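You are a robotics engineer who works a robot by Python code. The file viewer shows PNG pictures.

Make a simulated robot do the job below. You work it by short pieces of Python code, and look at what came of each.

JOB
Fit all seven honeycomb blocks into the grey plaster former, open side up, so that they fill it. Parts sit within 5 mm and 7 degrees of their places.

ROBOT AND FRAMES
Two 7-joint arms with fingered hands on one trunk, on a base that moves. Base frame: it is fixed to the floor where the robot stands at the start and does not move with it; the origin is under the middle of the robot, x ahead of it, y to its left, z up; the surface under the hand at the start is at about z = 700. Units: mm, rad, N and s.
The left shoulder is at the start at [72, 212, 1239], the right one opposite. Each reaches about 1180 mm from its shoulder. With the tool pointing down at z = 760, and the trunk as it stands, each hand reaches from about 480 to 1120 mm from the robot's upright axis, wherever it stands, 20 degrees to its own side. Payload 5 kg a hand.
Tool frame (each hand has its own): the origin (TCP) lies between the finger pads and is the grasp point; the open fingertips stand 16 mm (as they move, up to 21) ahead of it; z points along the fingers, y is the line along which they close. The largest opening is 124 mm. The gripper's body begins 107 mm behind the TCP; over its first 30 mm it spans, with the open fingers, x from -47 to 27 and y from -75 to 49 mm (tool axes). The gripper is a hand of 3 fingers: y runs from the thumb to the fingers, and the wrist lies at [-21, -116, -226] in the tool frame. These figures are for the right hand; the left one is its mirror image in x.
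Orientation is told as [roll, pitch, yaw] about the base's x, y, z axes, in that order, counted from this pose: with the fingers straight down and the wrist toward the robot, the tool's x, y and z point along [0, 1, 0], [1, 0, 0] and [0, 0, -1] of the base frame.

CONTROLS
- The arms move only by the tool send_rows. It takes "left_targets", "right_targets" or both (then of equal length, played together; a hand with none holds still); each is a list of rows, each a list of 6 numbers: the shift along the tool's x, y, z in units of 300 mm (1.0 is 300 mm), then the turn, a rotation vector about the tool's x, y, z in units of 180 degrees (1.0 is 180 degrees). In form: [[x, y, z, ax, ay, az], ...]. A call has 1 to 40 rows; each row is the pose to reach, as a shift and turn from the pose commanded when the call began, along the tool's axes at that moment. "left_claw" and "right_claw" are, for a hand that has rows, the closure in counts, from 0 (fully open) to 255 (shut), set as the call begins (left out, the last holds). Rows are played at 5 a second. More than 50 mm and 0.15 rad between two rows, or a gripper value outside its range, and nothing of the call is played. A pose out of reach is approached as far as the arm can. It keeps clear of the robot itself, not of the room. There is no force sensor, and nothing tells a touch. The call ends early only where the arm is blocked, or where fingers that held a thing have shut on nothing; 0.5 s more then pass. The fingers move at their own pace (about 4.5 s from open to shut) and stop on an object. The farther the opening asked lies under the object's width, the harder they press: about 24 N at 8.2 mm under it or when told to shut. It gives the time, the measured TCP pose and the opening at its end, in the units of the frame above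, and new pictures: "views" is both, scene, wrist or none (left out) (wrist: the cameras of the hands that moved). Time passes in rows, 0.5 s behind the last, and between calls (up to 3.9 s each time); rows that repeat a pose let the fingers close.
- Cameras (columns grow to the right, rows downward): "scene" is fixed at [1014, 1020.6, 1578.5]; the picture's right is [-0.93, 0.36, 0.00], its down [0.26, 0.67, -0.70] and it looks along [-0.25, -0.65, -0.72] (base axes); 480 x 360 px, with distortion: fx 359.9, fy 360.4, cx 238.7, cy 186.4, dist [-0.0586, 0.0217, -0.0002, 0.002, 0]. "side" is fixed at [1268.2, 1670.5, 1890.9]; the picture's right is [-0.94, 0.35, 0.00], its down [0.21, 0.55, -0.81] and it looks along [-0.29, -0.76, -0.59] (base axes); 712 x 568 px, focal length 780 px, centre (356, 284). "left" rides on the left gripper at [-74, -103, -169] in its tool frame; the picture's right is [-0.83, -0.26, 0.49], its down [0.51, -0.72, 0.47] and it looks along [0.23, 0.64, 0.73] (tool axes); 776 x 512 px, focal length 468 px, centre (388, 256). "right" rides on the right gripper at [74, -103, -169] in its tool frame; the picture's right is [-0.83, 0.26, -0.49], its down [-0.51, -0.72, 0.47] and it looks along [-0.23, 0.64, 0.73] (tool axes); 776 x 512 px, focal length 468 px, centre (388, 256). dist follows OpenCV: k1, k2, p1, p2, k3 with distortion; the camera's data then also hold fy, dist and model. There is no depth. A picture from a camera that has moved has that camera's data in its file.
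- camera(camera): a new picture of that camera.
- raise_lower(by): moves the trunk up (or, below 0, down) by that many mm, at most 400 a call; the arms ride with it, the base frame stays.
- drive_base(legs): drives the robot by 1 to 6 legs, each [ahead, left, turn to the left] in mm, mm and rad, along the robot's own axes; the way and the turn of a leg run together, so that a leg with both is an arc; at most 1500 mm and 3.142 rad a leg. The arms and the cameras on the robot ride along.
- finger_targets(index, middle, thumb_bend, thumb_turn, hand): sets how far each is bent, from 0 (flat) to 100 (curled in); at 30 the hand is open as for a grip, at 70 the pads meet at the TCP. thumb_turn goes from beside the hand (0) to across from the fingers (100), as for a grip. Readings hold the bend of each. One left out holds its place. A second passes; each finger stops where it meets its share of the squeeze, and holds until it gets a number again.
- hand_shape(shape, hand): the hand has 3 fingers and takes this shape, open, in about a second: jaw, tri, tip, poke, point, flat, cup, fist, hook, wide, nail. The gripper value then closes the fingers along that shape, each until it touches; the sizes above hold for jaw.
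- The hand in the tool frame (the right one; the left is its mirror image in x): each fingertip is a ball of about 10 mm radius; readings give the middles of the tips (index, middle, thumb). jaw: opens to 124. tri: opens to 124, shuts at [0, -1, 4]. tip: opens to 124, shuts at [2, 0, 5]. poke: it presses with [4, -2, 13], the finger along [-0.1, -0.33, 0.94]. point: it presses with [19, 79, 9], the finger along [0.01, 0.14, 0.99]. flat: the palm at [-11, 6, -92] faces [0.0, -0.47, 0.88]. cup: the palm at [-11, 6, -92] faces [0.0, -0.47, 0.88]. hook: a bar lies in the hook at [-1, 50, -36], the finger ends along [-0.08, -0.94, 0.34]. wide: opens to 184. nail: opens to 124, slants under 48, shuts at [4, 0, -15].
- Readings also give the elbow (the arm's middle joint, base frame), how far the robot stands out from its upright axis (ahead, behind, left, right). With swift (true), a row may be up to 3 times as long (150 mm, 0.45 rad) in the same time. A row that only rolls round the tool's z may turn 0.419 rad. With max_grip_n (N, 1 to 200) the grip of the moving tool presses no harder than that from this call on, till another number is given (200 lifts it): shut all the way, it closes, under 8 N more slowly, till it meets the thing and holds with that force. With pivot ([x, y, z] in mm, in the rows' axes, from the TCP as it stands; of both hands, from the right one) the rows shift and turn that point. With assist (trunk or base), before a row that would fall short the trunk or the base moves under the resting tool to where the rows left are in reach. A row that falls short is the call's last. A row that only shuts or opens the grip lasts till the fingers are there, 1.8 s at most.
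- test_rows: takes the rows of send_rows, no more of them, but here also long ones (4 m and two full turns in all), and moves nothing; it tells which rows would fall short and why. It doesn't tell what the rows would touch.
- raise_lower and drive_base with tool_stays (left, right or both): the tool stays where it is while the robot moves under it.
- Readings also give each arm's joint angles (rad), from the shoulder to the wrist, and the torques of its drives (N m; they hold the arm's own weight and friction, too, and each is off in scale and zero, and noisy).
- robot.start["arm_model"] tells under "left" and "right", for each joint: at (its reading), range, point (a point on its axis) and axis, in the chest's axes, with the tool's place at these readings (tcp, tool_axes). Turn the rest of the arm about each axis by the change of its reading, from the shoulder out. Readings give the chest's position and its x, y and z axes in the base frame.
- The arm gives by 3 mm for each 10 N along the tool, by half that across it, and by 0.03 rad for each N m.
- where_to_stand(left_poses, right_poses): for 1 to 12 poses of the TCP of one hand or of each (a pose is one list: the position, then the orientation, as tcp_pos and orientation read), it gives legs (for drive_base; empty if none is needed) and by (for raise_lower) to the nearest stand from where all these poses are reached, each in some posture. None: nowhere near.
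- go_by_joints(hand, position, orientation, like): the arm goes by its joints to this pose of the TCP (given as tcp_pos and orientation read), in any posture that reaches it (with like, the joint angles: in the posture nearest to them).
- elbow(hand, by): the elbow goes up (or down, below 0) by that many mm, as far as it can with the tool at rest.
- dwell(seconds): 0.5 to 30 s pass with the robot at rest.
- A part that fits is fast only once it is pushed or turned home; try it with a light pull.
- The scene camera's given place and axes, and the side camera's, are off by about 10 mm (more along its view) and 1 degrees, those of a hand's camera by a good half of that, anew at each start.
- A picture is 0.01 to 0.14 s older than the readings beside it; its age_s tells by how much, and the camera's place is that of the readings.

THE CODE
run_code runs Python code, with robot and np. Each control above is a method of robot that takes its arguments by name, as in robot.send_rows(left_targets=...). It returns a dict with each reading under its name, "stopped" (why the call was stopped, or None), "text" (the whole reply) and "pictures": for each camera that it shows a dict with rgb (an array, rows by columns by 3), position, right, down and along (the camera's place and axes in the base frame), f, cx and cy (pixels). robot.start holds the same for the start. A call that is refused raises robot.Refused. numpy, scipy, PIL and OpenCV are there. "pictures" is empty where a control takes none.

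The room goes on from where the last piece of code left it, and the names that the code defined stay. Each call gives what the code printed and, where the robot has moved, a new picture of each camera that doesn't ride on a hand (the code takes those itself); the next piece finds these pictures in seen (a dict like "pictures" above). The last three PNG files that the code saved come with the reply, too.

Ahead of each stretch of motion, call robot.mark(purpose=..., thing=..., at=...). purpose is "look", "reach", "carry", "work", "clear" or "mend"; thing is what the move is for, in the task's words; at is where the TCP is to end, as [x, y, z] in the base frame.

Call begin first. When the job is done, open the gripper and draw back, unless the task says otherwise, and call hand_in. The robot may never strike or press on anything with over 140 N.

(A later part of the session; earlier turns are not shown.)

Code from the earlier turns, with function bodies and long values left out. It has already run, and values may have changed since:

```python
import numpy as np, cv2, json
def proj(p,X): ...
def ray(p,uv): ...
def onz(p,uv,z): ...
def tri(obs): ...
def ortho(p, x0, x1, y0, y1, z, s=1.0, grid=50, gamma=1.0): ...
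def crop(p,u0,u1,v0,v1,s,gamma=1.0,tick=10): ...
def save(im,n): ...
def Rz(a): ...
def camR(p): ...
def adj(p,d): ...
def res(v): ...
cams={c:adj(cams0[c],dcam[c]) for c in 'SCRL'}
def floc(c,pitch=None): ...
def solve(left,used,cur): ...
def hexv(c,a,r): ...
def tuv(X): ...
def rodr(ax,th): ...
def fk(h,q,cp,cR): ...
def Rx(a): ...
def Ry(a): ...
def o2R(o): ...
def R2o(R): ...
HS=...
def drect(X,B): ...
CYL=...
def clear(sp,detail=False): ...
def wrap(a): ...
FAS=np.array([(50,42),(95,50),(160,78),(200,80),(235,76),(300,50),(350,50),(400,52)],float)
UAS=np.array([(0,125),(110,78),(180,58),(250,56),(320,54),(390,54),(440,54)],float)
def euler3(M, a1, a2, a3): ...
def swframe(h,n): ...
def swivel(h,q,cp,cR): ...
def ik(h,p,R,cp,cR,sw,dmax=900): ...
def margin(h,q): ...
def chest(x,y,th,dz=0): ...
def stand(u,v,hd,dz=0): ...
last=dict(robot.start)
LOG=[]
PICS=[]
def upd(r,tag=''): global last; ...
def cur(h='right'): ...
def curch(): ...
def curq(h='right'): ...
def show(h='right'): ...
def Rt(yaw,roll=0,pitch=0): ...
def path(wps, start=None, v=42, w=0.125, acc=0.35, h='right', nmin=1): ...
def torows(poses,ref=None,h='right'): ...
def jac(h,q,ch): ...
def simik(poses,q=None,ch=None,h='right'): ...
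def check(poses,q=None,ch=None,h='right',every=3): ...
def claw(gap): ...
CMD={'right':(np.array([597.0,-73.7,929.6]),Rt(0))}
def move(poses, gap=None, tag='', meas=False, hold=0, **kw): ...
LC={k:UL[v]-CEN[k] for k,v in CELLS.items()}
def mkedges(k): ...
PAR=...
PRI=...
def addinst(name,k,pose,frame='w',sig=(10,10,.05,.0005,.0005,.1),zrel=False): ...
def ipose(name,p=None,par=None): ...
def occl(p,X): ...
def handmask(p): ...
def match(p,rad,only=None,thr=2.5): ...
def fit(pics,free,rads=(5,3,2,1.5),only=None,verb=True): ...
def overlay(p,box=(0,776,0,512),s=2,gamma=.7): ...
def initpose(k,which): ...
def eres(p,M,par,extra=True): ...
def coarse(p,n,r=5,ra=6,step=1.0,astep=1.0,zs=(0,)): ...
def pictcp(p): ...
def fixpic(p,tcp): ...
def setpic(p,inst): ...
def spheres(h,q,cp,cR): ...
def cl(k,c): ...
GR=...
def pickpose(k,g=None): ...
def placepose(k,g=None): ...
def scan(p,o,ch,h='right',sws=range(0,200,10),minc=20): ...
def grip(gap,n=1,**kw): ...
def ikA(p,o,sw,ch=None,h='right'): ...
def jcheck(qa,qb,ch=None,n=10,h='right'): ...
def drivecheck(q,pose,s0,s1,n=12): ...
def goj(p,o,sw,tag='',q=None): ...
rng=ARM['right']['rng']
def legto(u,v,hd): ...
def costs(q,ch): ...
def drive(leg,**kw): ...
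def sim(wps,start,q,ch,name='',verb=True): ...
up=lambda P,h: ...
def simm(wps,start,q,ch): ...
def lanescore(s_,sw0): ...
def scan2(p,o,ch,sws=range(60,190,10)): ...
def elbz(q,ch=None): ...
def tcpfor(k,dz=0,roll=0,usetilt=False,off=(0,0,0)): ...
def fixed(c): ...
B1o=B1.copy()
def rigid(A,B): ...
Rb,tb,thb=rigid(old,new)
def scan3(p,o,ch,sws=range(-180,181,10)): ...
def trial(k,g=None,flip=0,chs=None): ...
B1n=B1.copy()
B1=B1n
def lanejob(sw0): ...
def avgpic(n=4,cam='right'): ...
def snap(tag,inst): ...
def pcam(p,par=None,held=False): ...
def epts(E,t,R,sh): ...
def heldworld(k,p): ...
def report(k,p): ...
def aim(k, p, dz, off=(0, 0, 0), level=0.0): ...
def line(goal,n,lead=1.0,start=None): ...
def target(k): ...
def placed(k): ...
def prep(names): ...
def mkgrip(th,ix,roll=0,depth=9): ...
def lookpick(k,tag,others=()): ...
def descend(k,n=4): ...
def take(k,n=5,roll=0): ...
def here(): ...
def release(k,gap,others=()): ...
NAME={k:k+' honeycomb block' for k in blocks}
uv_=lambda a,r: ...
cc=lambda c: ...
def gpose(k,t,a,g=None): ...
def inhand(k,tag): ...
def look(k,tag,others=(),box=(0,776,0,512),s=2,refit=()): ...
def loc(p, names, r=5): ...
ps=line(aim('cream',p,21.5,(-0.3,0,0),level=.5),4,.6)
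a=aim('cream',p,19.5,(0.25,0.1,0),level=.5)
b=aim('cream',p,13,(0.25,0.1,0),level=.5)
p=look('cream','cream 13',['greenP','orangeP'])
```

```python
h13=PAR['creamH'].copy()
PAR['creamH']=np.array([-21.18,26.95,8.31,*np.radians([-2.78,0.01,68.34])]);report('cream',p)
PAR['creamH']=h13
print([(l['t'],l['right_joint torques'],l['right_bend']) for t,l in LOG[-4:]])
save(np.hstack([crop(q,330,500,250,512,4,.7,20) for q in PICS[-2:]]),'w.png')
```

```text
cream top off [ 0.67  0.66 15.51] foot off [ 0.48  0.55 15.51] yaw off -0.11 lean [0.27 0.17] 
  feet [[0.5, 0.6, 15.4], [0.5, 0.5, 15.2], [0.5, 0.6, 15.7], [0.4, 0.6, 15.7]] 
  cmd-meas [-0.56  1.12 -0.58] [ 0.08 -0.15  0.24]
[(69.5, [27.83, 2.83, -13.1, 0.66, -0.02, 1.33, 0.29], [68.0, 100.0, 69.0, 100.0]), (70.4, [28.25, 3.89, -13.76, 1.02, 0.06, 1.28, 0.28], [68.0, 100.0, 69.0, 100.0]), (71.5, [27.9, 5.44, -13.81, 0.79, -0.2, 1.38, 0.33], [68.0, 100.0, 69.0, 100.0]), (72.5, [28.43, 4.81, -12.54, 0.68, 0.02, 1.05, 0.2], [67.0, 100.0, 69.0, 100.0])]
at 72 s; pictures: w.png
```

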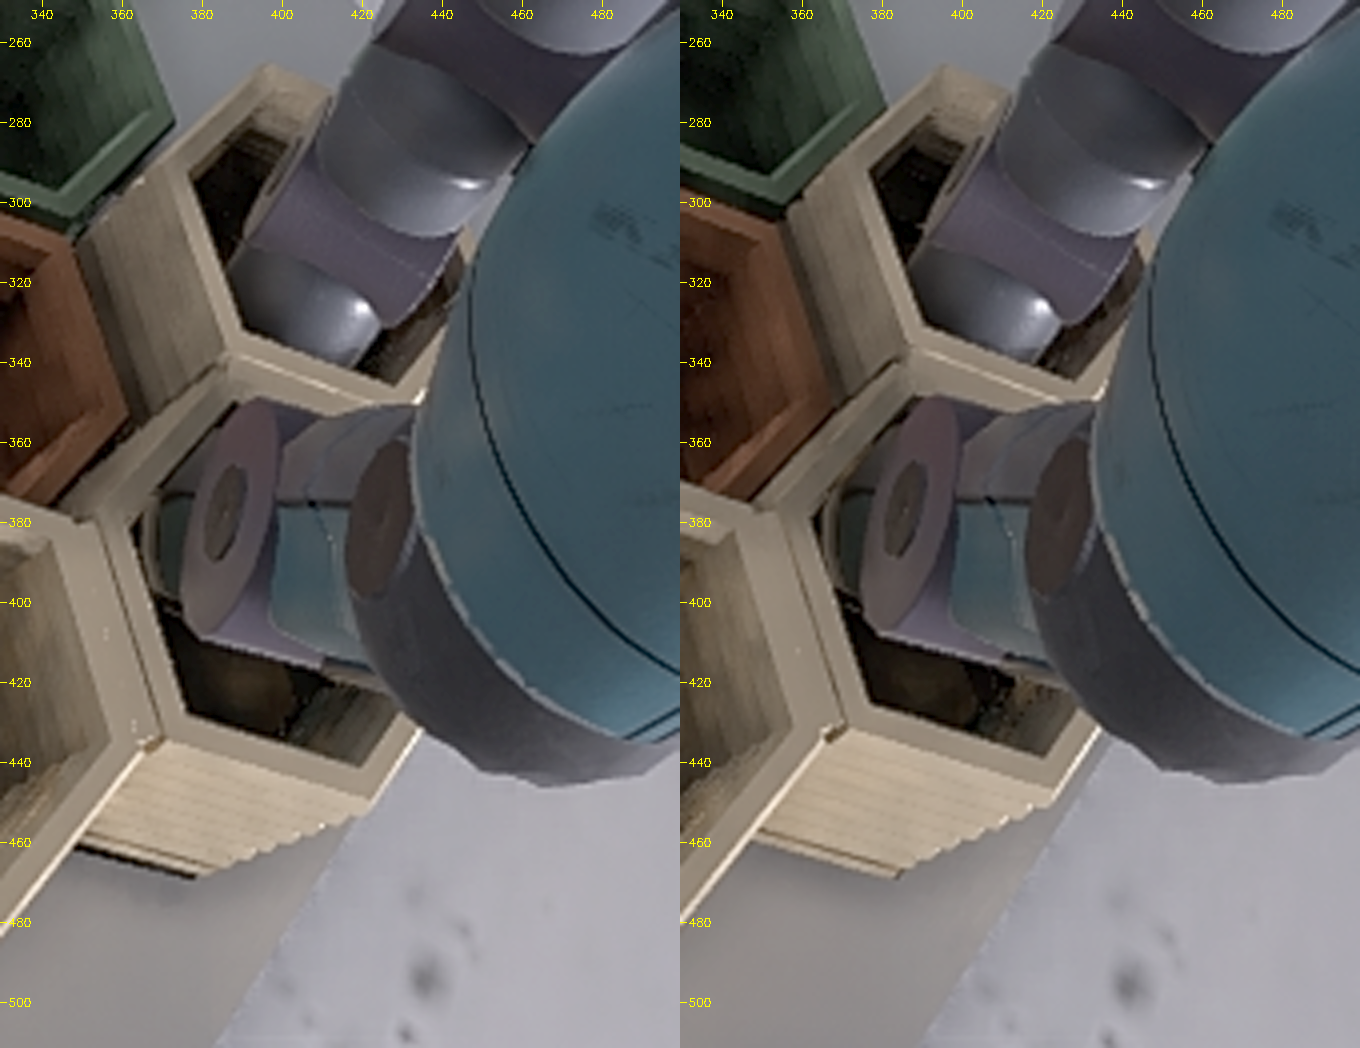

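```python
def nudge(ds,**kw):
    p0,R_=CMD['right'];return move([(p0+np.array(d[:3]),Rz(np.radians(d[3] if len(d)>3 else 0))@R_) for d in ds],**kw)
nudge([(0.4,-1.1,1.0),(0.5,-1.5,0),(0.2,-1.0,-1.5),(0,-0.7,-3.5)])
p=look('cream','cream 10',['greenP','orangeP'])
```

```text
t 73.6 stopped None tcp [998.1, 19.5, 754.1] ori [  2.46   0.   -70.19] gap 5.0 [[2.9, 11.7, 4.3], [-13.3, -1.8, -70.8], [0.0, -12.5, 3.2]] [67.0, 100.0, 69.0, 100.0]
  q [ 1.88   0.578  2.058  1.293 -1.773 -0.525  0.431] sw -104.2 clear {'b1': (64, 14), 'b2': (31, 9)} chest [  36.7  408.3 1248.3] base [2.8, 367.4, 0.939] tq [27.83, 5.73, -12.86, 1.36, 0.13, 1.46, 0.25]
  coarse creamH 76 3.71 [0. 0. 0.] 0.0
  cream 10 {'creamH': (69, 0.12)}
   creamH [-20.49  27.28   8.47  -2.92   0.95  67.69] +- [0.07 0.05 0.18 0.16 0.13 0.07]
  cream 10 {'former': (53, 0.13), 'greenP': (58, 0.07), 'orangeP': (77, 0.13)}
   n_cream 10 [ 2.36  2.45 -0.8   0.11  0.   -0.05] +- [0.25 0.28 0.15 0.05 0.05 0.04]
   greenP [1067.9   -11.36  754.55   -0.      0.     -1.21] +- [0.11 0.17 0.17 0.05 0.06 0.13]
   orangeP [1084.81   27.14  754.54    0.01   -0.04   -2.15] +- [0.11 0.12 0.15 0.05 0.05 0.07]
   placed green [-0.3  -0.08  0.16] [-0.    0.    0.45]
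   placed orange [-0.32 -0.61  0.15] [ 0.01 -0.04 -0.5 ]
cream top off [1.24 0.06 9.95] foot off [0.75 0.5  9.96] yaw off -0.74 lean [ 0.73 -0.65] 
  feet [[1.1, 0.6, 10.3], [1.1, 0.0, 9.8], [0.6, 0.8, 10.2], [0.2, 0.6, 9.5]] 
  cmd-meas [-1.46  0.22  0.92] [ 0.08 -0.15  0.24]
at 74 s; pictures: scene, side, w.png
```

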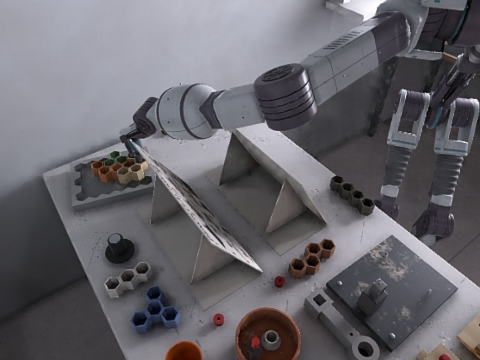

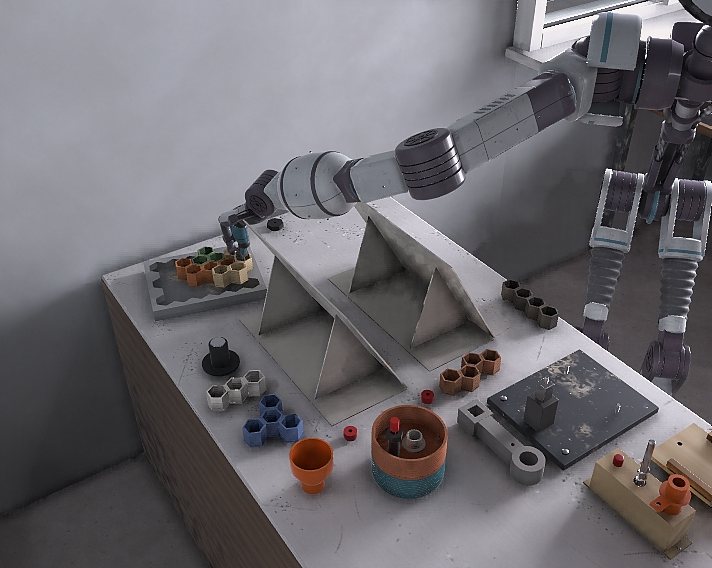

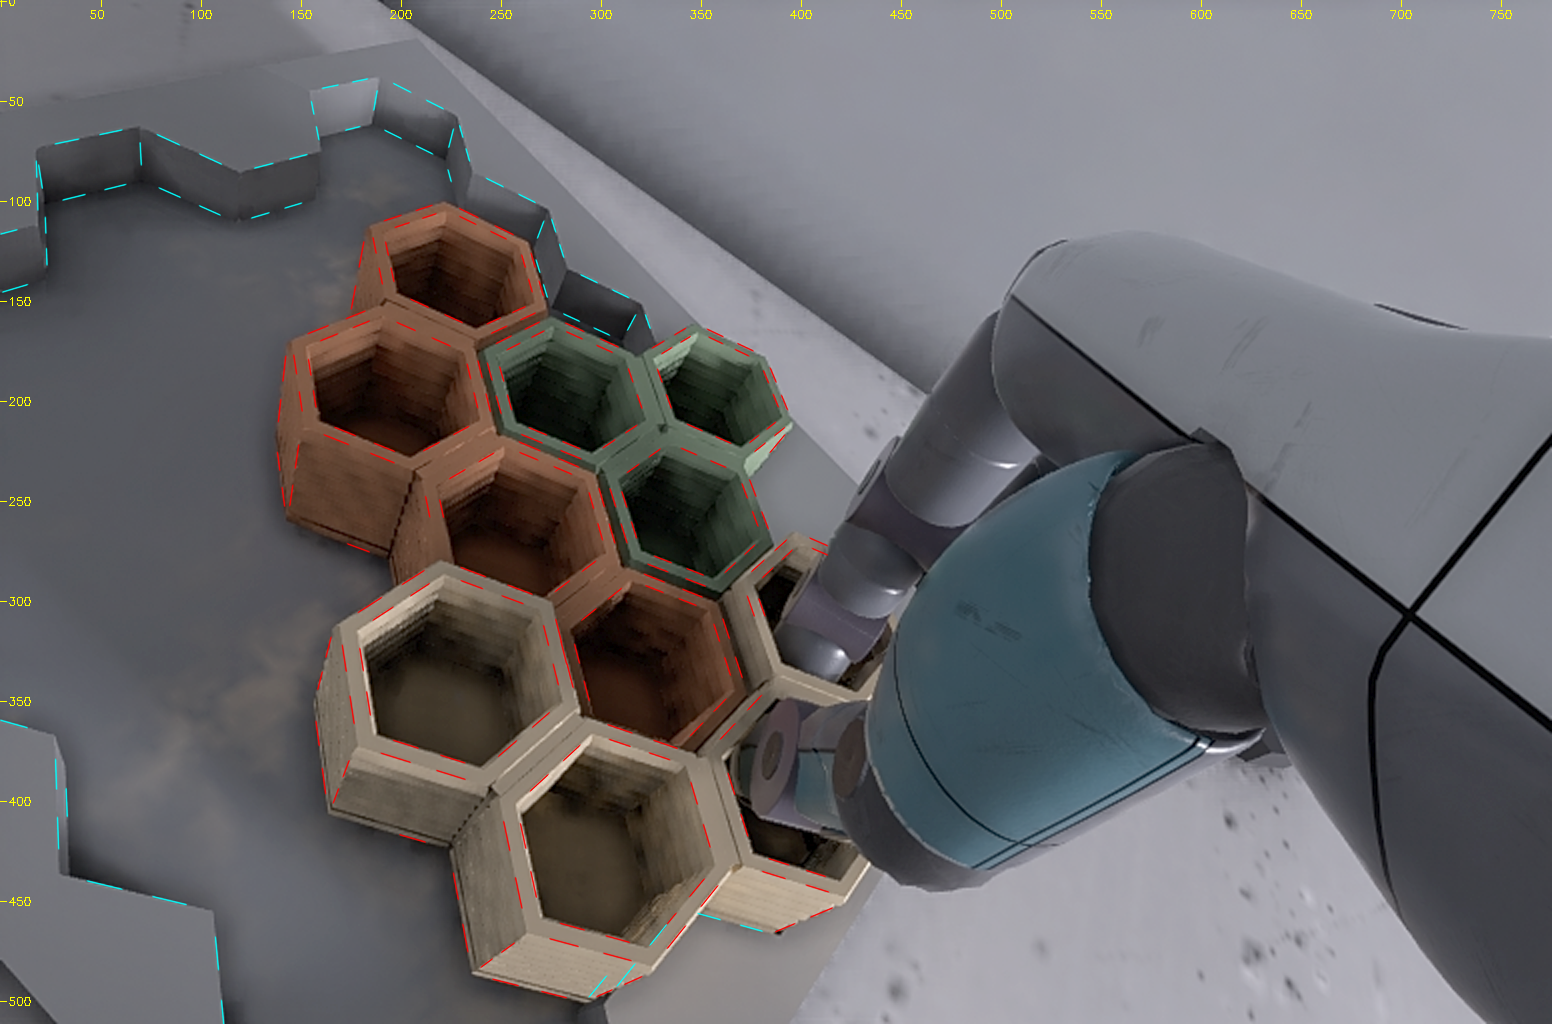

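```python
ps=line(aim('cream',p,-0.8,(-0.1,-0.1,0),level=.8),3,.6);move(ps)
p=look('cream','cream in',['greenP','orangeP'])
```

```text
t 74.5 stopped None tcp [994.6, 18.7, 745.2] ori [  3.15  -0.92 -69.04] gap 5.0 [[2.9, 11.7, 4.3], [-13.3, -1.8, -70.8], [1.1, -12.0, 3.2]] [67.0, 100.0, 69.0, 100.0]
  q [ 1.874  0.579  2.082  1.3   -1.74  -0.483  0.389] sw -105.0 clear {'b1': (57, 14), 'b2': (28, 9)} chest [  36.4  408.5 1248.3] base [2.8, 367.4, 0.939] tq [26.58, 5.86, -12.97, 1.18, -0.09, 1.28, 0.34]
  coarse creamH 75 3.65 [0. 0. 0.] 0.0
  cream in {'creamH': (69, 0.11)}
   creamH [-20.33  27.51   8.42  -3.01   1.02  67.4 ] +- [0.07 0.05 0.18 0.17 0.13 0.08]
  cream in {'former': (52, 0.13), 'greenP': (59, 0.1), 'orangeP': (84, 0.13)}
   n_cream in [ 0.26  0.55 -0.02 -0.03  0.08 -0.02] +- [0.26 0.25 0.16 0.05 0.05 0.04]
   greenP [1067.89  -11.25  754.54   -0.01    0.     -1.19] +- [0.11 0.17 0.16 0.05 0.06 0.13]
   orangeP [1084.82   27.25  754.49    0.01   -0.05   -2.2 ] +- [0.11 0.11 0.14 0.05 0.05 0.07]
   placed green [-0.31  0.03  0.15] [-0.01  0.    0.46]
   placed orange [-0.31 -0.51  0.1 ] [ 0.01 -0.05 -0.55]
cream top off [-0.34 -0.56  0.33] foot off [-0.33 -0.49  0.33] yaw off 0.00 lean [-0.02 -0.11] 
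  feet [[-0.3, -0.5, 0.4], [-0.3, -0.5, 0.4], [-0.3, -0.5, 0.3], [-0.3, -0.5, 0.2]] 
  cmd-meas [ 1.28  0.49 -0.83] [ 0.18  0.23 -0.17]
at 74 s; pictures: scene, side, w.png
```

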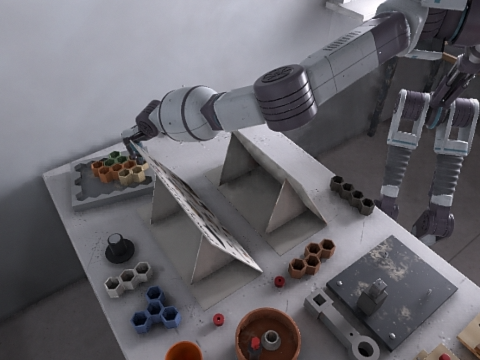

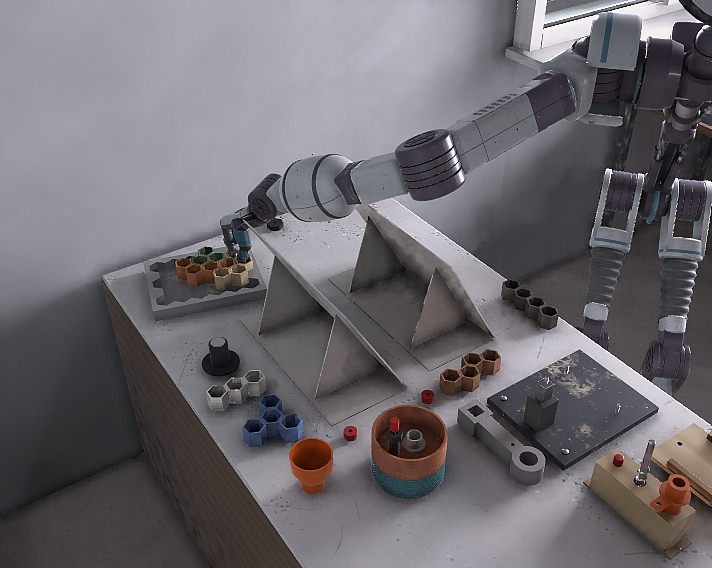

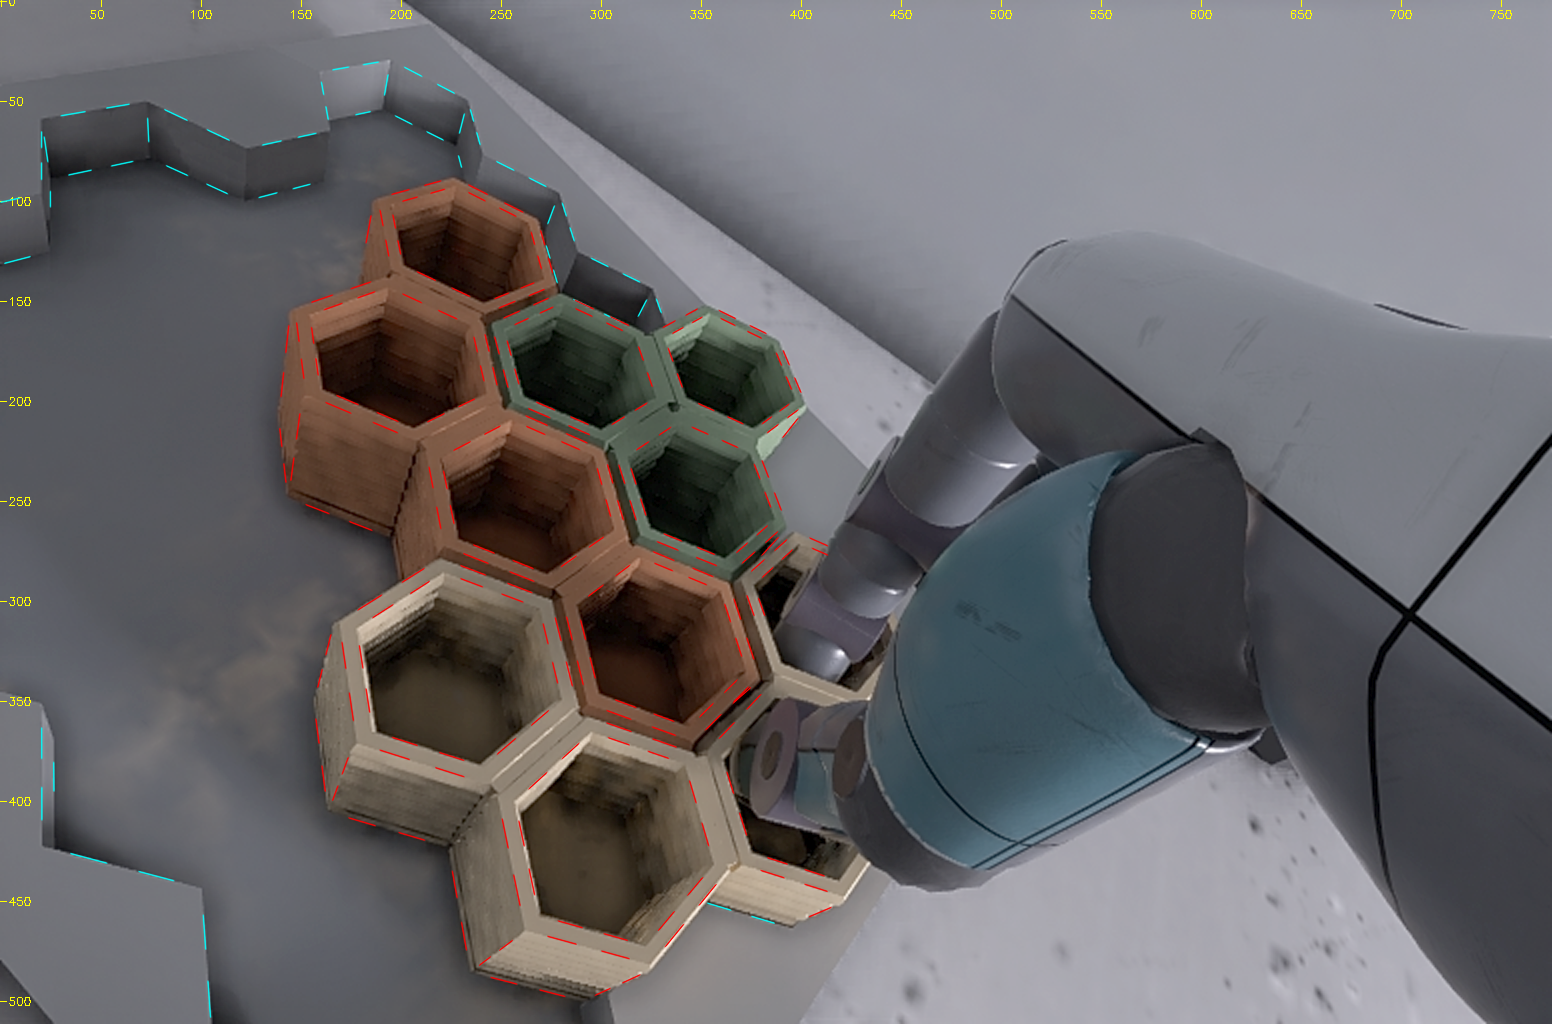

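```python
def release(k,gap,others=()):
    robot.mark(purpose='clear',thing=NAME[k],at=(cur()[0]+[0,0,50]).tolist())
    grip(gap);placed(k);p=snap(k+' rel',[k+'P','former']+list(others));PRI['n_'+k+' rel']=(np.zeros(6),np.array([2,2,2,.0015,.0015,.0015]))
    loc(p,['former',k+'P']+list(others));PRI[k+'P']=(PAR[k+'P'].copy(),np.array([.5,.5,.2,.001,.001,.008]));return p
p=release('cream',21,['greenP','orangeP'])
gb=onz(cams['S'],(349.5,292),703);print('gusset foot',gb,onz(pcam([q for q in PICS if q['tag']=='over cream'][0]),(109,76),705),onz(pcam([q for q in PICS if q['tag']=='over cream'][0]),(171,180),704))
bv=(B1[0]-B1[1]);bv/=np.linalg.norm(bv);bu=np.array([bv[1],-bv[0],0])
d=ray(cams['S'],np.array([368.5,216.]));ga=cams['S']['position']+d*((gb-cams['S']['position'])@bv)/(d@bv);print('apex',ga,[(round((X-B1[1])@bu),round((X-B1[1])@bv)) for X in(gb,ga,B1[2])])
zg=790;ge=gb+(ga-gb)*(zg-gb[2])/(ga[2]-gb[2]);pin=ge-11*bu;yb=np.degrees(np.arctan2(bu[1],bu[0]))-90;print(pin,yb)
for r_ in(-20,-25,-30):
    o=np.array([r_,0,yb]);R=o2R(np.radians(o));P_=pin-R@[1.5,0,4];print(r_,P_,scan3(P_,o,curch()))
    pre=(P_-45*R[:,2]+6*bu,o);g=here()
    w=[up(g,20),up(g,55),([900,40,850],[-8,0,-72]),([815,130,865],[r_+3,0,yb]),pre]
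    s2,q2=sim(w,CMD['right'],curq(),curch(),'to pre');s2,q2=sim([(P_,o)],s2,q2,curch(),'in')
    Pb=Rb.T@(P_-tb);B1=B1o;sim([(Pb,o-[0,0,np.degrees(thb)])],s2,q2,curch(),'drag',False);qe=simik(path([(Pb,o-[0,0,np.degrees(thb)])],start=s2),q2)[-1][0];print('   end',Pb,qe.round(2),clear(spheres('right',qe,*curch()),True));B1=B1n
```

```text
t 76.2 stopped None tcp [994.7, 18.5, 744.7] ori [  3.15  -0.8  -69.04] gap 18.3 [[0.9, 19.2, 5.6], [-13.1, -4.8, -57.8], [0.4, -18.7, 2.7]] [63.0, 94.0, 64.0, 100.0]
  q [ 1.873  0.579  2.084  1.3   -1.738 -0.483  0.389] sw -105.0 clear {'b1': (56, 14), 'b2': (29, 9)} chest [  36.4  408.4 1248.3] base [2.8, 367.4, 0.939] tq [27.36, 5.33, -11.56, 0.65, -0.08, 0.74, 0.23]
  cream rel {'creamP': (67, 0.15), 'former': (50, 0.1), 'greenP': (61, 0.09), 'orangeP': (87, 0.13)}
   n_cream rel [0.34 0.86 0.07 0.03 0.07 0.07] +- [0.25 0.23 0.14 0.05 0.05 0.04]
   creamP [1011.81   47.42  754.51    0.05    0.01   -1.63] +- [0.11 0.1  0.2  0.09 0.1  0.08]
   greenP [1067.93  -11.27  754.49   -0.      0.01   -1.22] +- [0.11 0.17 0.16 0.05 0.06 0.13]
   orangeP [1084.87   27.26  754.48    0.01   -0.04   -2.21] +- [0.11 0.11 0.14 0.05 0.05 0.07]
   placed cream [-0.19 -0.69  0.13] [0.05 0.01 0.02]
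   placed green [-0.27  0.02  0.1 ] [-0.    0.01  0.44]
   placed orange [-0.27 -0.5   0.09] [ 0.01 -0.04 -0.56]
gusset foot [757.962 201.351 703.   ] [759.666 199.667 705.   ] [790.555 120.837 704.   ]
apex [702.666 187.479 906.176] [(179, 82), (122, 82), (152, 0)]
[723.615 192.734 790.   ] -75.91656995005795
-20 [723.575 192.724 794.272] [.  . ....|........ |         |  ........] -13b1#1      
to pre        n=11 sw -106..-99->-99 j2 -0.01..0.58 j4min 1.32 marg j2:0.40 dq 0.09 {'b2': (26, 9, 'r0'), 'b1': (11, 3, 'r10')} [ 1.97 -0.01  1.92  1.93 -2.03 -0.8   0.53] 
in            n=3 sw -100..-99->-100 j2 -0.01..-0.01 j4min 1.93 marg j2:0.39 dq 0.03 {'b1': (-13, 1, 'r2')} [ 1.93 -0.01  1.99  1.94 -1.96 -0.74  0.53] 
   end [653.023 144.365 794.272] [ 1.93  0.06  2.03  2.05 -1.92 -0.76  0.55] {'b1': (-13, 1)}
-25 [723.936 192.815 794.259] [-  -  ---|.......  |         |   -------] 3b1#1        
to pre        n=11 sw -106..-96->-97 j2 0.00..0.58 j4min 1.32 marg j2:0.41 dq 0.09 {'b2': (26, 9, 'r0'), 'b1': (26, 3, 'r10')} [ 1.94  0.    1.89  1.86 -2.1  -0.89  0.56] 
in            n=3 sw -97..-97->-97 j2 -0.00..0.00 j4min 1.87 marg j2:0.40 dq 0.03 {'b1': (3, 1, 'r2')} [ 1.9  -0.    1.96  1.89 -2.04 -0.83  0.56] 
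   end [653.396 144.379 794.259] [ 1.9   0.06  2.    2.   -2.   -0.85  0.57] {'b1': (3, 1)}
-30 [724.295 192.905 794.214] [:     :::|.......  |         |  ::+++++:] 18b1#1       
to pre        n=11 sw -106..-94->-95 j2 0.02..0.58 j4min 1.32 marg j2:0.42 dq 0.12 {'b2': (26, 9, 'r0'), 'b1': (41, 3, 'r10')} [ 1.9   0.02  1.88  1.79 -2.17 -0.98  0.58] 
in            n=3 sw -96..-95->-96 j2 0.01..0.02 j4min 1.80 marg j2:0.41 dq 0.03 {'b1': (10, 13, 'r2'), 'b2': (43, 9, 'r0')} [ 1.86  0.01  1.94  1.83 -2.12 -0.91  0.58] 
   end [653.765 144.393 794.214] [ 1.86  0.07  1.98  1.94 -2.07 -0.93  0.59] {'b1': (8, 13)}
at 76 s; pictures: scene, side
```

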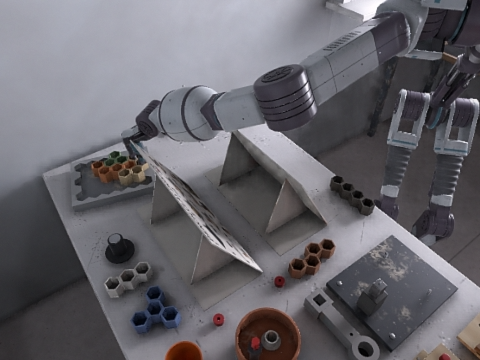

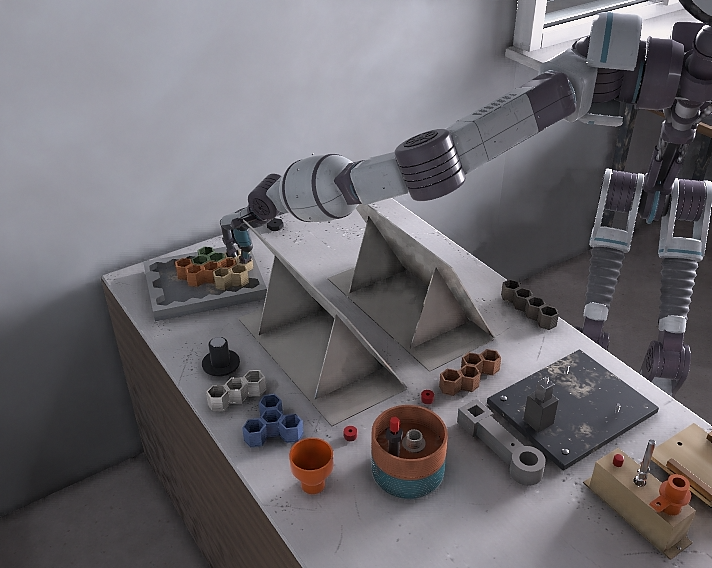

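```python
import time
pS=fixed('S');pC=fixed('C')
import cv2
save(cv2.resize(pS['rgb'],None,fx=2,fy=2,interpolation=cv2.INTER_CUBIC),'s.png')
save(cv2.resize(pC['rgb'],None,fx=3,fy=3,interpolation=cv2.INTER_CUBIC),'c.png')
print(HS,FAS,UAS,CYL)
print(GR)
show()
```

```text
[[ -21. -116. -226.   56.]
 [ -21.  -78. -175.   44.]
 [ -15.  -45. -150.   38.]
 [ -10.  -10. -128.   36.]
 [  -8.   25. -105.   34.]
 [  -4.   44.  -75.   28.]
 [  -4.   38.  -45.   24.]
 [   0.  -50. -105.   24.]
 [   0.  -55.  -65.   20.]
 [  77. -112. -179.   24.]
 [  35.  -95. -175.   18.]] [[ 50.  42.]
 [ 95.  50.]
 [160.  78.]
 [200.  80.]
 [235.  76.]
 [300.  50.]
 [350.  50.]
 [400.  52.]] [[  0. 125.]
 [110.  78.]
 [180.  58.]
 [250.  56.]
 [320.  54.]
 [390.  54.]
 [440.  54.]] {'tamper': (1117, 353, 20, 772), 'funnel': (1026, 741, 46, 792), 'planter': (850, 770, 78, 810), 'stick': (881, 784, 15, 870), 'post': (550, 757, 35, 826)}
{'green': (array([ 8.14, -4.7 ]), -30, 0), 'orange': {'mid': array([23.833,  4.967]), 'yaw': np.float64(-2.0095538130211383), 'roll': 0, 'w': np.float64(45.590338465356325), 'depth': 9}, 'cream': {'mid': array([-13.627, -26.102]), 'yaw': np.float64(-68.0), 'roll': 0, 'w': np.float64(8.41084378036555), 'depth': 9, 'tx': 2.6, 'ty': -1.5}, 'dark': (array([0., 0.]), 90, 0), 'brown': (array([0., 0.]), -101, 0), 'white': (array([21.,  0.]), -90, 0), 'blue': (array([ 10.579, -18.324]), -60, 0)}
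t 76.2 stopped None tcp [994.7, 18.5, 744.7] ori [  3.15  -0.8  -69.04] gap 18.3 [[0.9, 19.2, 5.6], [-13.1, -4.8, -57.8], [0.4, -18.7, 2.7]] [63.0, 94.0, 64.0, 100.0]
  q [ 1.873  0.579  2.084  1.3   -1.738 -0.483  0.389] sw -105.0 clear {'b1': (56, 14), 'b2': (29, 9)} chest [  36.4  408.4 1248.3] base [2.8, 367.4, 0.939] tq [27.36, 5.33, -11.56, 0.65, -0.08, 0.74, 0.23]
at 76 s; pictures: s.png, c.png
```

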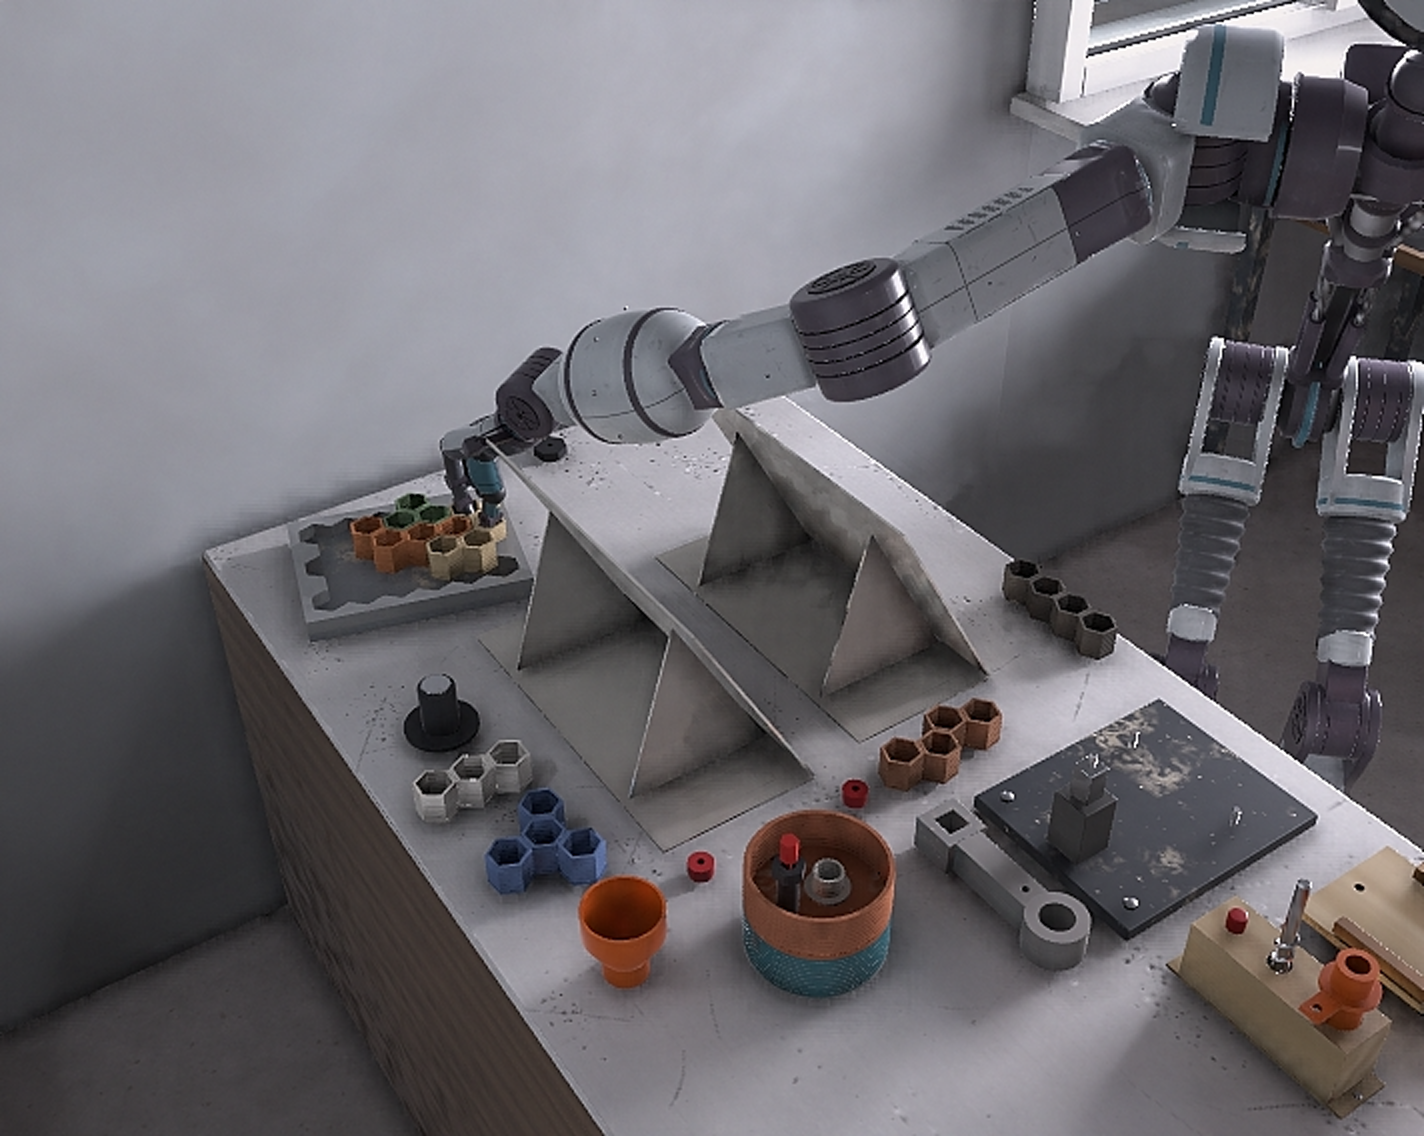

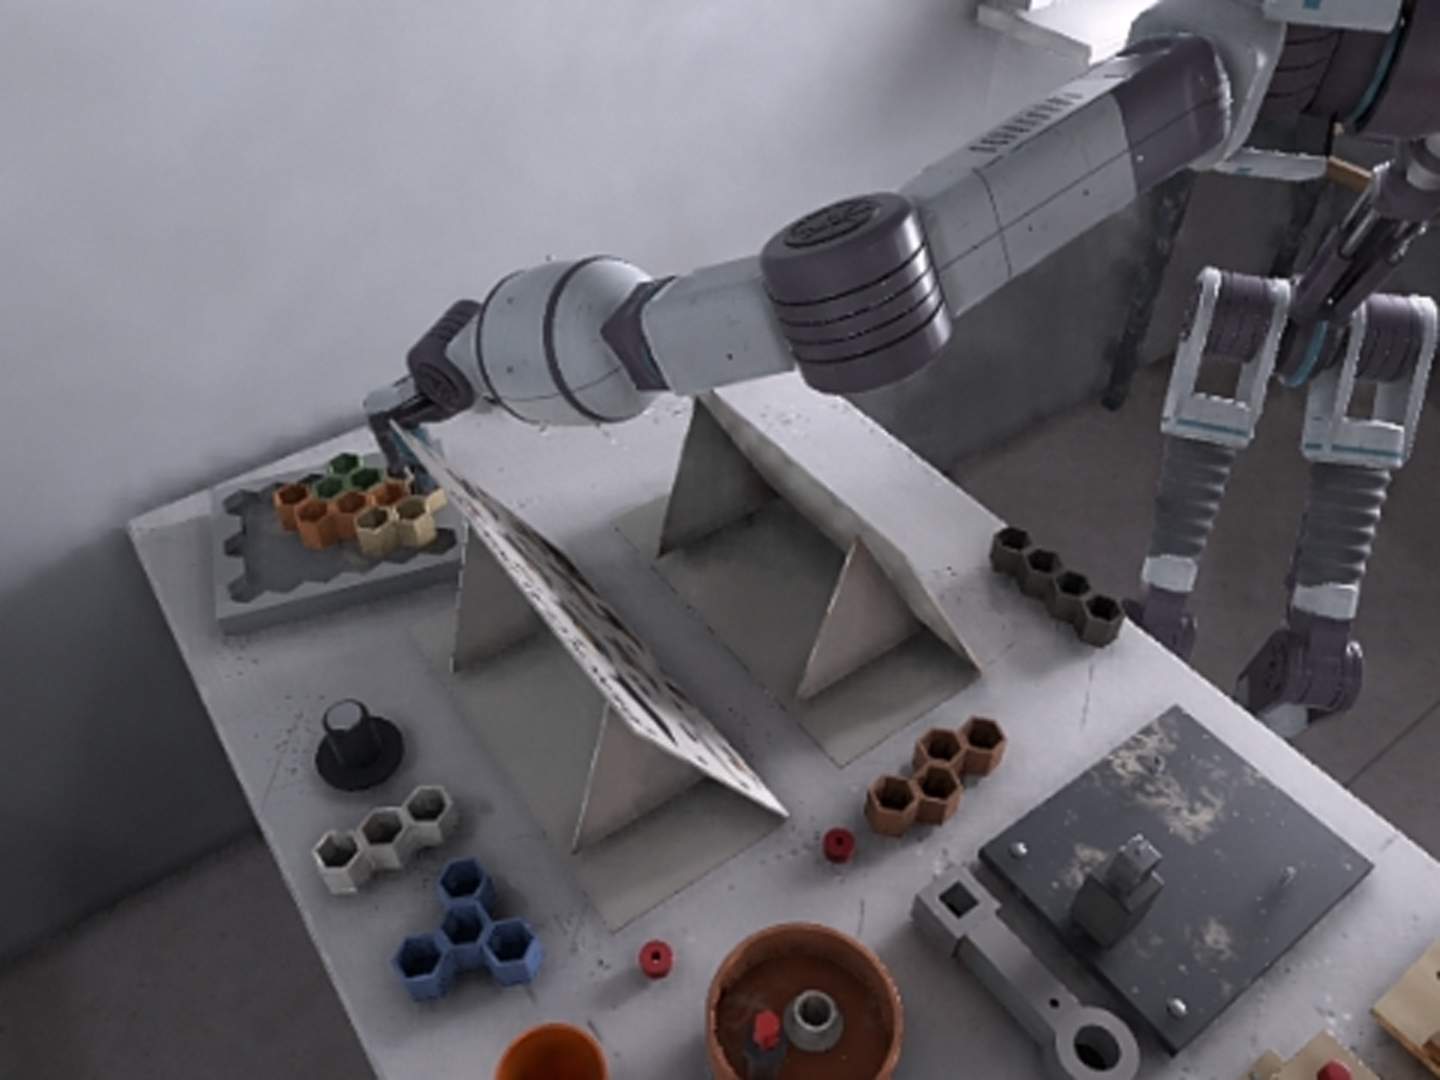

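```python
print(rng.round(2).tolist()); print(bu,bv,B1n,B1o,np.degrees(thb))
def baxes(B):
    a=B[0]-B[1];a/=np.linalg.norm(a);b=B[2]-B[1];b=b-a*(a@b);L=np.linalg.norm(b);b/=L;n=np.cross(a,b);return a,b,n,L
def edgepose(B,s,inset,phi,back=0):
    a,b,n,L=baxes(np.array(B,float));ph=np.radians(phi)
    z=-b*np.cos(ph)+a*np.sin(ph);y=n;x=np.cross(y,z);R=np.c_[x,y,z]
    p=B[1]+b*s+a*inset-z*(4+back);return p,np.degrees(R2o(R))
print(baxes(np.array(B1n,float)))
ch=curch()
for s in (130,170,210):
    for phi in (40,55,70):
        for B,nm in((B1n,'now'),(B1o,'org')):
            B1=np.array(B,float);p,o=edgepose(B1,s,16,phi);print(s,phi,nm,p.round(0),o.round(0),scan3(p,o,ch))
B1=np.array(B1n,float)
p,o=edgepose(B1,170,16,50)
for sw in range(-180,181,20):
    q=ikA(p,o,sw);print(sw,None if q is None else (q.round(2),clear(spheres('right',q,*ch),True)))
```

```text
[[-1.15, 2.97], [-0.4, 2.57], [-2.57, 2.57], [0.03, 2.51], [-2.86, 2.86], [-2.01, 2.01], [-3.0, 3.0]]
[0.97  0.243 0.   ] [-0.243  0.97   0.   ] [[502.305 486.031 707.   ]
 [604.579  78.36  707.   ]
 [752.172 115.599 966.   ]] [[497.  477.  707. ]
 [513.   57.  707. ]
 [665.1  63.  966. ]] 11.90178864639061
(array([-0.243,  0.97 ,  0.   ]), array([0.491, 0.123, 0.862]), array([ 0.836,  0.21 , -0.507]), np.float64(300.41865411947725))
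130 40 now [667. 108. 822.] [40. 30. 14.] [+++:++++:|         |    :++++|+: :+   ++] 18b1#6       
130 40 org [580.  73. 822.] [40. 30.  2.] [++++:+++:|         |    ::::+|+:   :  ++] 18b1#6       
130 55 now [667. 107. 821.] [55. 30. 14.] [+++:+++: |         |    :++++|+:::   :++] 22b1#6       
130 55 org [579.  72. 821.] [55. 30.  2.] [++++:++: |         |   ::::::|+:     :++] 22b1#6       
130 70 now [666. 106. 820.] [70. 30. 14.] [+++:+::  |         |   :+++++|++:    +++] 25b1#6       
130 70 org [579.  72. 820.] [70. 30.  2.] [::++ +:  |         |   ::::::|:+:   ::::] 25b1#6       
170 40 now [686. 113. 856.] [40. 30. 14.] [+++ ++++:|         |    :++++|+:::+   :+] 18b1#6       
170 40 org [600.  74. 856.] [40. 30.  2.] [++++:+++:|         |    ::+++|::      ++] 18b1#6       
170 55 now [686. 112. 856.] [55. 30. 14.] [+++ ++:: |         |    :++++|+: :   :++] 22b1#6       
170 55 org [600.  73. 856.] [55. 30.  2.] [++++ ++: |         |    ::::+|+:     :++] 22b1#6       
170 70 now [686. 111. 855.] [70. 30. 14.] [+++ +:   |         |   :+++++|++:   :+++] 25b1#6       
170 70 org [599.  73. 855.] [70. 30.  2.] [++++ ::  |         |   ::::::|+::   :::+] 25b1#6       
210 40 now [706. 118. 891.] [40. 30. 14.] [+++ :++::|         |    ::+++|:::+:   :+] 18b1#6       
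210 40 org [620.  75. 891.] [40. 30.  2.] [++++ +++:|         |    :++++|:       ++] 18b1#6       
210 55 now [706. 117. 890.] [55. 30. 14.] [+++ ++:: |         |    :++++|+: :   :++] 22b1#6       
210 55 org [620.  74. 890.] [55. 30.  2.] [++++ +:: |         |    ::+++|::     :++] 22b1#6       
210 70 now [705. 116. 889.] [70. 30. 14.] [+++ +:   |         |   :+++++|+:    :+++] 25b1#6       
210 70 org [620.  73. 889.] [70. 30.  2.] [++++ :   |         |   :::::+|+:    :+++] 25b1#6       
-180 (array([ 0.54,  2.07, -1.64,  1.75, -2.32, -0.91, -1.11]), {'b1': (21, 6)})
-160 (array([-0.  ,  2.08, -1.4 ,  1.75, -2.01, -1.14, -1.3 ]), {'b1': (21, 6)})
-140 (array([ 2.65,  1.  ,  1.92,  1.75, -1.77, -1.41, -1.39]), {'b1': (21, 6)})
-120 (array([ 2.25,  0.89,  2.02,  1.75, -1.56, -1.68, -1.41]), {'b1': (21, 6)})
-100 (array([ 1.9 ,  0.78,  2.04,  1.75, -1.34, -1.96, -1.38]), {'b1': (21, 6)})
-80 None
-60 None
-40 None
-20 None
0 None
20 None
40 (array([-0.1 ,  0.45,  1.36,  1.75,  1.46, -1.81,  0.42]), {'b1': (21, 6)})
60 (array([-0.38,  0.51,  1.26,  1.75,  1.68, -1.53,  0.42]), {'b1': (21, 6)})
80 (array([-0.66,  0.61,  1.17,  1.75,  1.9 , -1.26,  0.36]), {'b1': (21, 6)})
100 (array([-0.96,  0.71,  1.12,  1.75,  2.17, -1.01,  0.22]), {'b1': (21, 6), 'wall': (80, 14)})
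120 (array([ 1.86,  2.31, -2.04,  1.75,  2.54, -0.81, -0.02]), {'b1': (21, 6), 'wall': (78, 14)})
140 None
160 (array([ 1.05,  2.11, -1.86,  1.75, -2.74, -0.75, -0.81]), {'b1': (21, 6)})
180 (array([ 0.54,  2.07, -1.64,  1.75, -2.32, -0.91, -1.11]), {'b1': (21, 6)})
at 76 s; pictures: none, as the robot has not moved
```

```python
def ikA(p,o,sw,ch=None,h='right'):
    s=[q for q in ik(h,np.array(p,float),o2R(np.radians(o)),*(ch or curch()),np.radians(sw),dmax=912) if q[5]<0 and q[1]<np.pi/2]
    return s[0] if s else None
B1=np.array(B1o,float)
print({k:LC[k].round(2).tolist() for k in('dark','blue','white','brown')})
for k in('dark','blue','white','brown'): print(k,PAR[k+'0'][:3].round(0),np.degrees(PAR[k+'0'][5]).round(1),target(k)[0].round(0))
chs=[curch(),stand(30,300,65),stand(145,200,80)]
for yaw,mid in((0,(0,0)),(60,(-12,15.8)),(-60,(12,15.8))):
  for roll in (0,15):
    g=dict(mid=np.array(mid,float),yaw=yaw-8,roll=roll,depth=9)
    for flip in (0,180):
        t=ipose('dark0')[0];p,o=gpose('dark',t,PAR['dark0'][5]+np.radians(flip),g);print('pick ',yaw,roll,flip,'%5.0f'%np.degrees(wrap(np.radians(o[2]))),'\t',''.join(scan3(p,o,c) for c in chs))
    p,o=placepose('dark',g);print('place',yaw,roll,'  %5.0f'%o[2],'\t',''.join(scan3(p,o,c) for c in chs))
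B1=np.array(B1n,float)
```

```text
{'dark': [[-1.5, 0.0], [-0.5, 0.0], [0.5, 0.0], [1.5, 0.0]], 'blue': [[0.5, 0.87], [-1.0, 0.0], [0.0, 0.0], [0.5, -0.87]], 'white': [[-1.0, 0.0], [0.0, 0.0], [1.0, 0.0]], 'brown': [[0.25, 1.3], [-0.25, 0.43], [0.25, -0.43], [-0.25, -1.3]]}
dark [376. 417.   0.] -76.0 [1051.  111.  754.]
blue [1060.  576.    0.] -40.9 [1134.   72.  754.]
white [1107.  460.    0.] 11.1 [1152.  -38.  754.]
brown [617. 582.   0.] 114.4 [1186.   52.  754.]
pick  0 0 0   -84 	 [         |         |         |          ] -999x#0      [         |         |         |:oo       ] 84tabl#6     [         |         |         |          ] -999x#0      
pick  0 0 180    96 	 [         |         |         |          ] -999x#0      [         |         |         |          ] -999x#0      [         |         |         |          ] -999x#0      
place 0 0     -10 	 [   ......|.........|.........|....      ] -7b2#9       [.........|.........|.........|....     .] -7b2#9       [   ......|.........|.........|...       ] -7b2#9       
pick  0 15 0   -84 	 [         |         |         |          ] -999x#0      [         |         |         | oo       ] 81tabl#6     [         |         |         |          ] -999x#0      
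pick  0 15 180    96 	 [         |         |         |          ] -999x#0      [         |         |  ooooooo|ooo       ] 81tabl#6     [         |         |         |          ] -999x#0      
place 0 15     -10 	 [   :::+++|+-.......|.......-+|+++:      ] 24b2#9       [ ::::::++|++.......|.......-+|+++:      ] 24b2#9       [    +++++|++.......|....--+++|++:       ] 24b2#9       
pick  60 0 0   -24 	 [         |         |         |          ] -999x#0      [         |         |         |          ] -999x#0      [         |         |         |          ] -999x#0      
pick  60 0 180   156 	 [         |         |         |          ] -999x#0      [      ooo|         |     oooo|ooo       ] 84tabl#6     [         |         |         |          ] -999x#0      
place 60 0      50 	 [    oo###|#+-......|......+##|###o      ] 74b2#3       [      oo#|##+......|......-+#|###o      ] 74b2#3       [    ####+|++-......|....+####|##o       ] 74b2#3       
pick  60 15 0   -24 	 [         |         |         |          ] -999x#0      [         |         |         |          ] -999x#0      [         |         |         |          ] -999x#0      
pick  60 15 180   156 	 [         |         |     oooo|:::       ] 63b1#0       [      oo |         |     oooo|ooo       ] 63b1#0       [         |         |         |          ] -999x#0      
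place 60 15      50 	 [         |         |         |          ] -999x#0      [         |         |         |          ] -999x#0      [    ##oo:|:::......|.....+###|##oo      ] 84b2#13      
pick  -60 0 0  -144 	 [         |         |       o:|:::       ] 37b1#18      [         |         |       oo|ooo       ] 46b1#14      [         |         |         |          ] -999x#0      
pick  -60 0 180    36 	 [         |         |         |          ] -999x#0      [         |         |         |          ] -999x#0      [         |         |         |          ] -999x#0      
place -60 0     -70 	 [      ...|.........|.........|.....     ] -46b2#0      [      ...|.........|.........|.....     ] -46b2#0      [  .. ....|.........|.........|...       ] -46b2#0      
pick  -60 15 0  -144 	 [         |         |        .|:::o      ] 45b1#14      [         |         |        :|+##o      ] 59b1#14      [         |         |       ..|..-       ] 4b1#14       
pick  -60 15 180    36 	 [         |         |         |          ] -999x#0      [         |         |         |          ] -999x#0      [         |         |         |          ] -999x#0      
place -60 15     -70 	 [     ....|.........|.........|....      ] -31b2#1      [     ....|.........|.........|....      ] -31b2#1      [   ......|.........|.........|...       ] -31b2#1
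at 76 s; pictures: none, as the robot has not moved
```

```python
def ikX(p,o,sw,ch,br):
    s=[q for q in ik('right',np.array(p,float),o2R(np.radians(o)),*ch,np.radians(sw),dmax=912) if q[5]<0 and (q[1]<np.pi/2)==(br=='A')]
    return s[0] if s else None
def scan4(p,o,ch,br='A',sws=range(60,301,10)):
    s='';best=(-999,'x',0)
    for sw in sws:
        if sw in(120,180,240): s+='|'
        q=ikX(p,o,sw,ch,br)
        if q is None or margin('right',q)<.1 or q[3]<.5: s+=' ';continue
        c=clear(spheres('right',q,*ch));g=margin('right',q)>.28 and q[1]>.28
        s+=('#' if g else 'o') if c[0]>35 else ('+' if g else ':') if c[0]>15 else '-' if c[0]>0 else '.'
        if c[0]>best[0]: best=c
    return f'{br}[{s}] {best[0]:.0f}{best[1][:4]}#{best[2]}'.ljust(44)
G={'white':(dict(mid=np.array([0,0.]),yaw=-60,roll=0,depth=9),0),'blue':(dict(mid=np.array([-21,0.]),yaw=-8,roll=12,depth=9),120),'brown':(dict(mid=np.array([0,0.]),yaw=-68,roll=-12,depth=9),0)}
B1=np.array(B1o,float)
chs=[stand(145,200,80),stand(145,200,60)]
for k,(g,flip) in G.items():
    for nm,(p,o) in(('pick',gpose(k,ipose(k+'0')[0],PAR[k+'0'][5]+np.radians(flip),g)),('place',placepose(k,g))):
        print(f'{k:6}{nm:6}{o[2]:5.0f}',''.join(scan4(p,o,c,b) for c in chs for b in 'AB'))
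B1=np.array(B1n,float)
print(last['stands out'])
r=robot.where_to_stand(right_poses=[[600,200,2100,0,-1.2,0]]);print(r['text'])
r=robot.where_to_stand(right_poses=[[600,200,2500,0,-2.6,0]]);print(r['text'])
```

```text
white pick    -49 A[......|-     |      |-......] 4b2#13      B[      | +++++|++:   |       ] 30tamp#6    A[......|--    |      |.......] 12b2#13     B[      |  ::: |      |       ] 25b2#12     
white place   -62 A[-+++++|:     |     :|:-.....] 33wall#5    B[-:++++|+::::+|+++   |       ] 33wall#5    A[++++++|+     |     :|+--....] 33wall#5    B[      | +++++|+++   |       ] 33wall#5    
blue  pick     71 A[......|.     |    :-|.......] 16b2#13     B[      |    ++|++::: |       ] 35b2#13     A[......|.     |     .|.......] -1b2#13     B[      |    ::|:     |       ] 26b2#13     
blue  place   -10 A[#####o|      |    ##|#o::+-.] 45b2#9      B[   ooo|##ooo#|#####o|       ] 45b2#9      A[####+#|      |ooooo#|###++..] 45b2#9      B[  oo:o|#### #|####oo|       ] 45b2#9      
brown pick     46 A[......|      |      |       ] -9b1#13     B[      |-:::: |      |       ] 34b1#1      A[......|-     |      |       ] 14b1#13     B[      |-:    |      |       ] 32b1#13     
brown place   -70 A[...---|++++++|      |  .....] 27b2#13     B[      |      |      |       ] -999x#0     A[.--+++|+++   |      |-......] 33b2#13     B[      |      |      |       ] -999x#0     
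[585.0, 260.0, 733.0, 1056.0]
legs: []
by: 100.0
legs: None
by: None
at 76 s; pictures: scene, side
```

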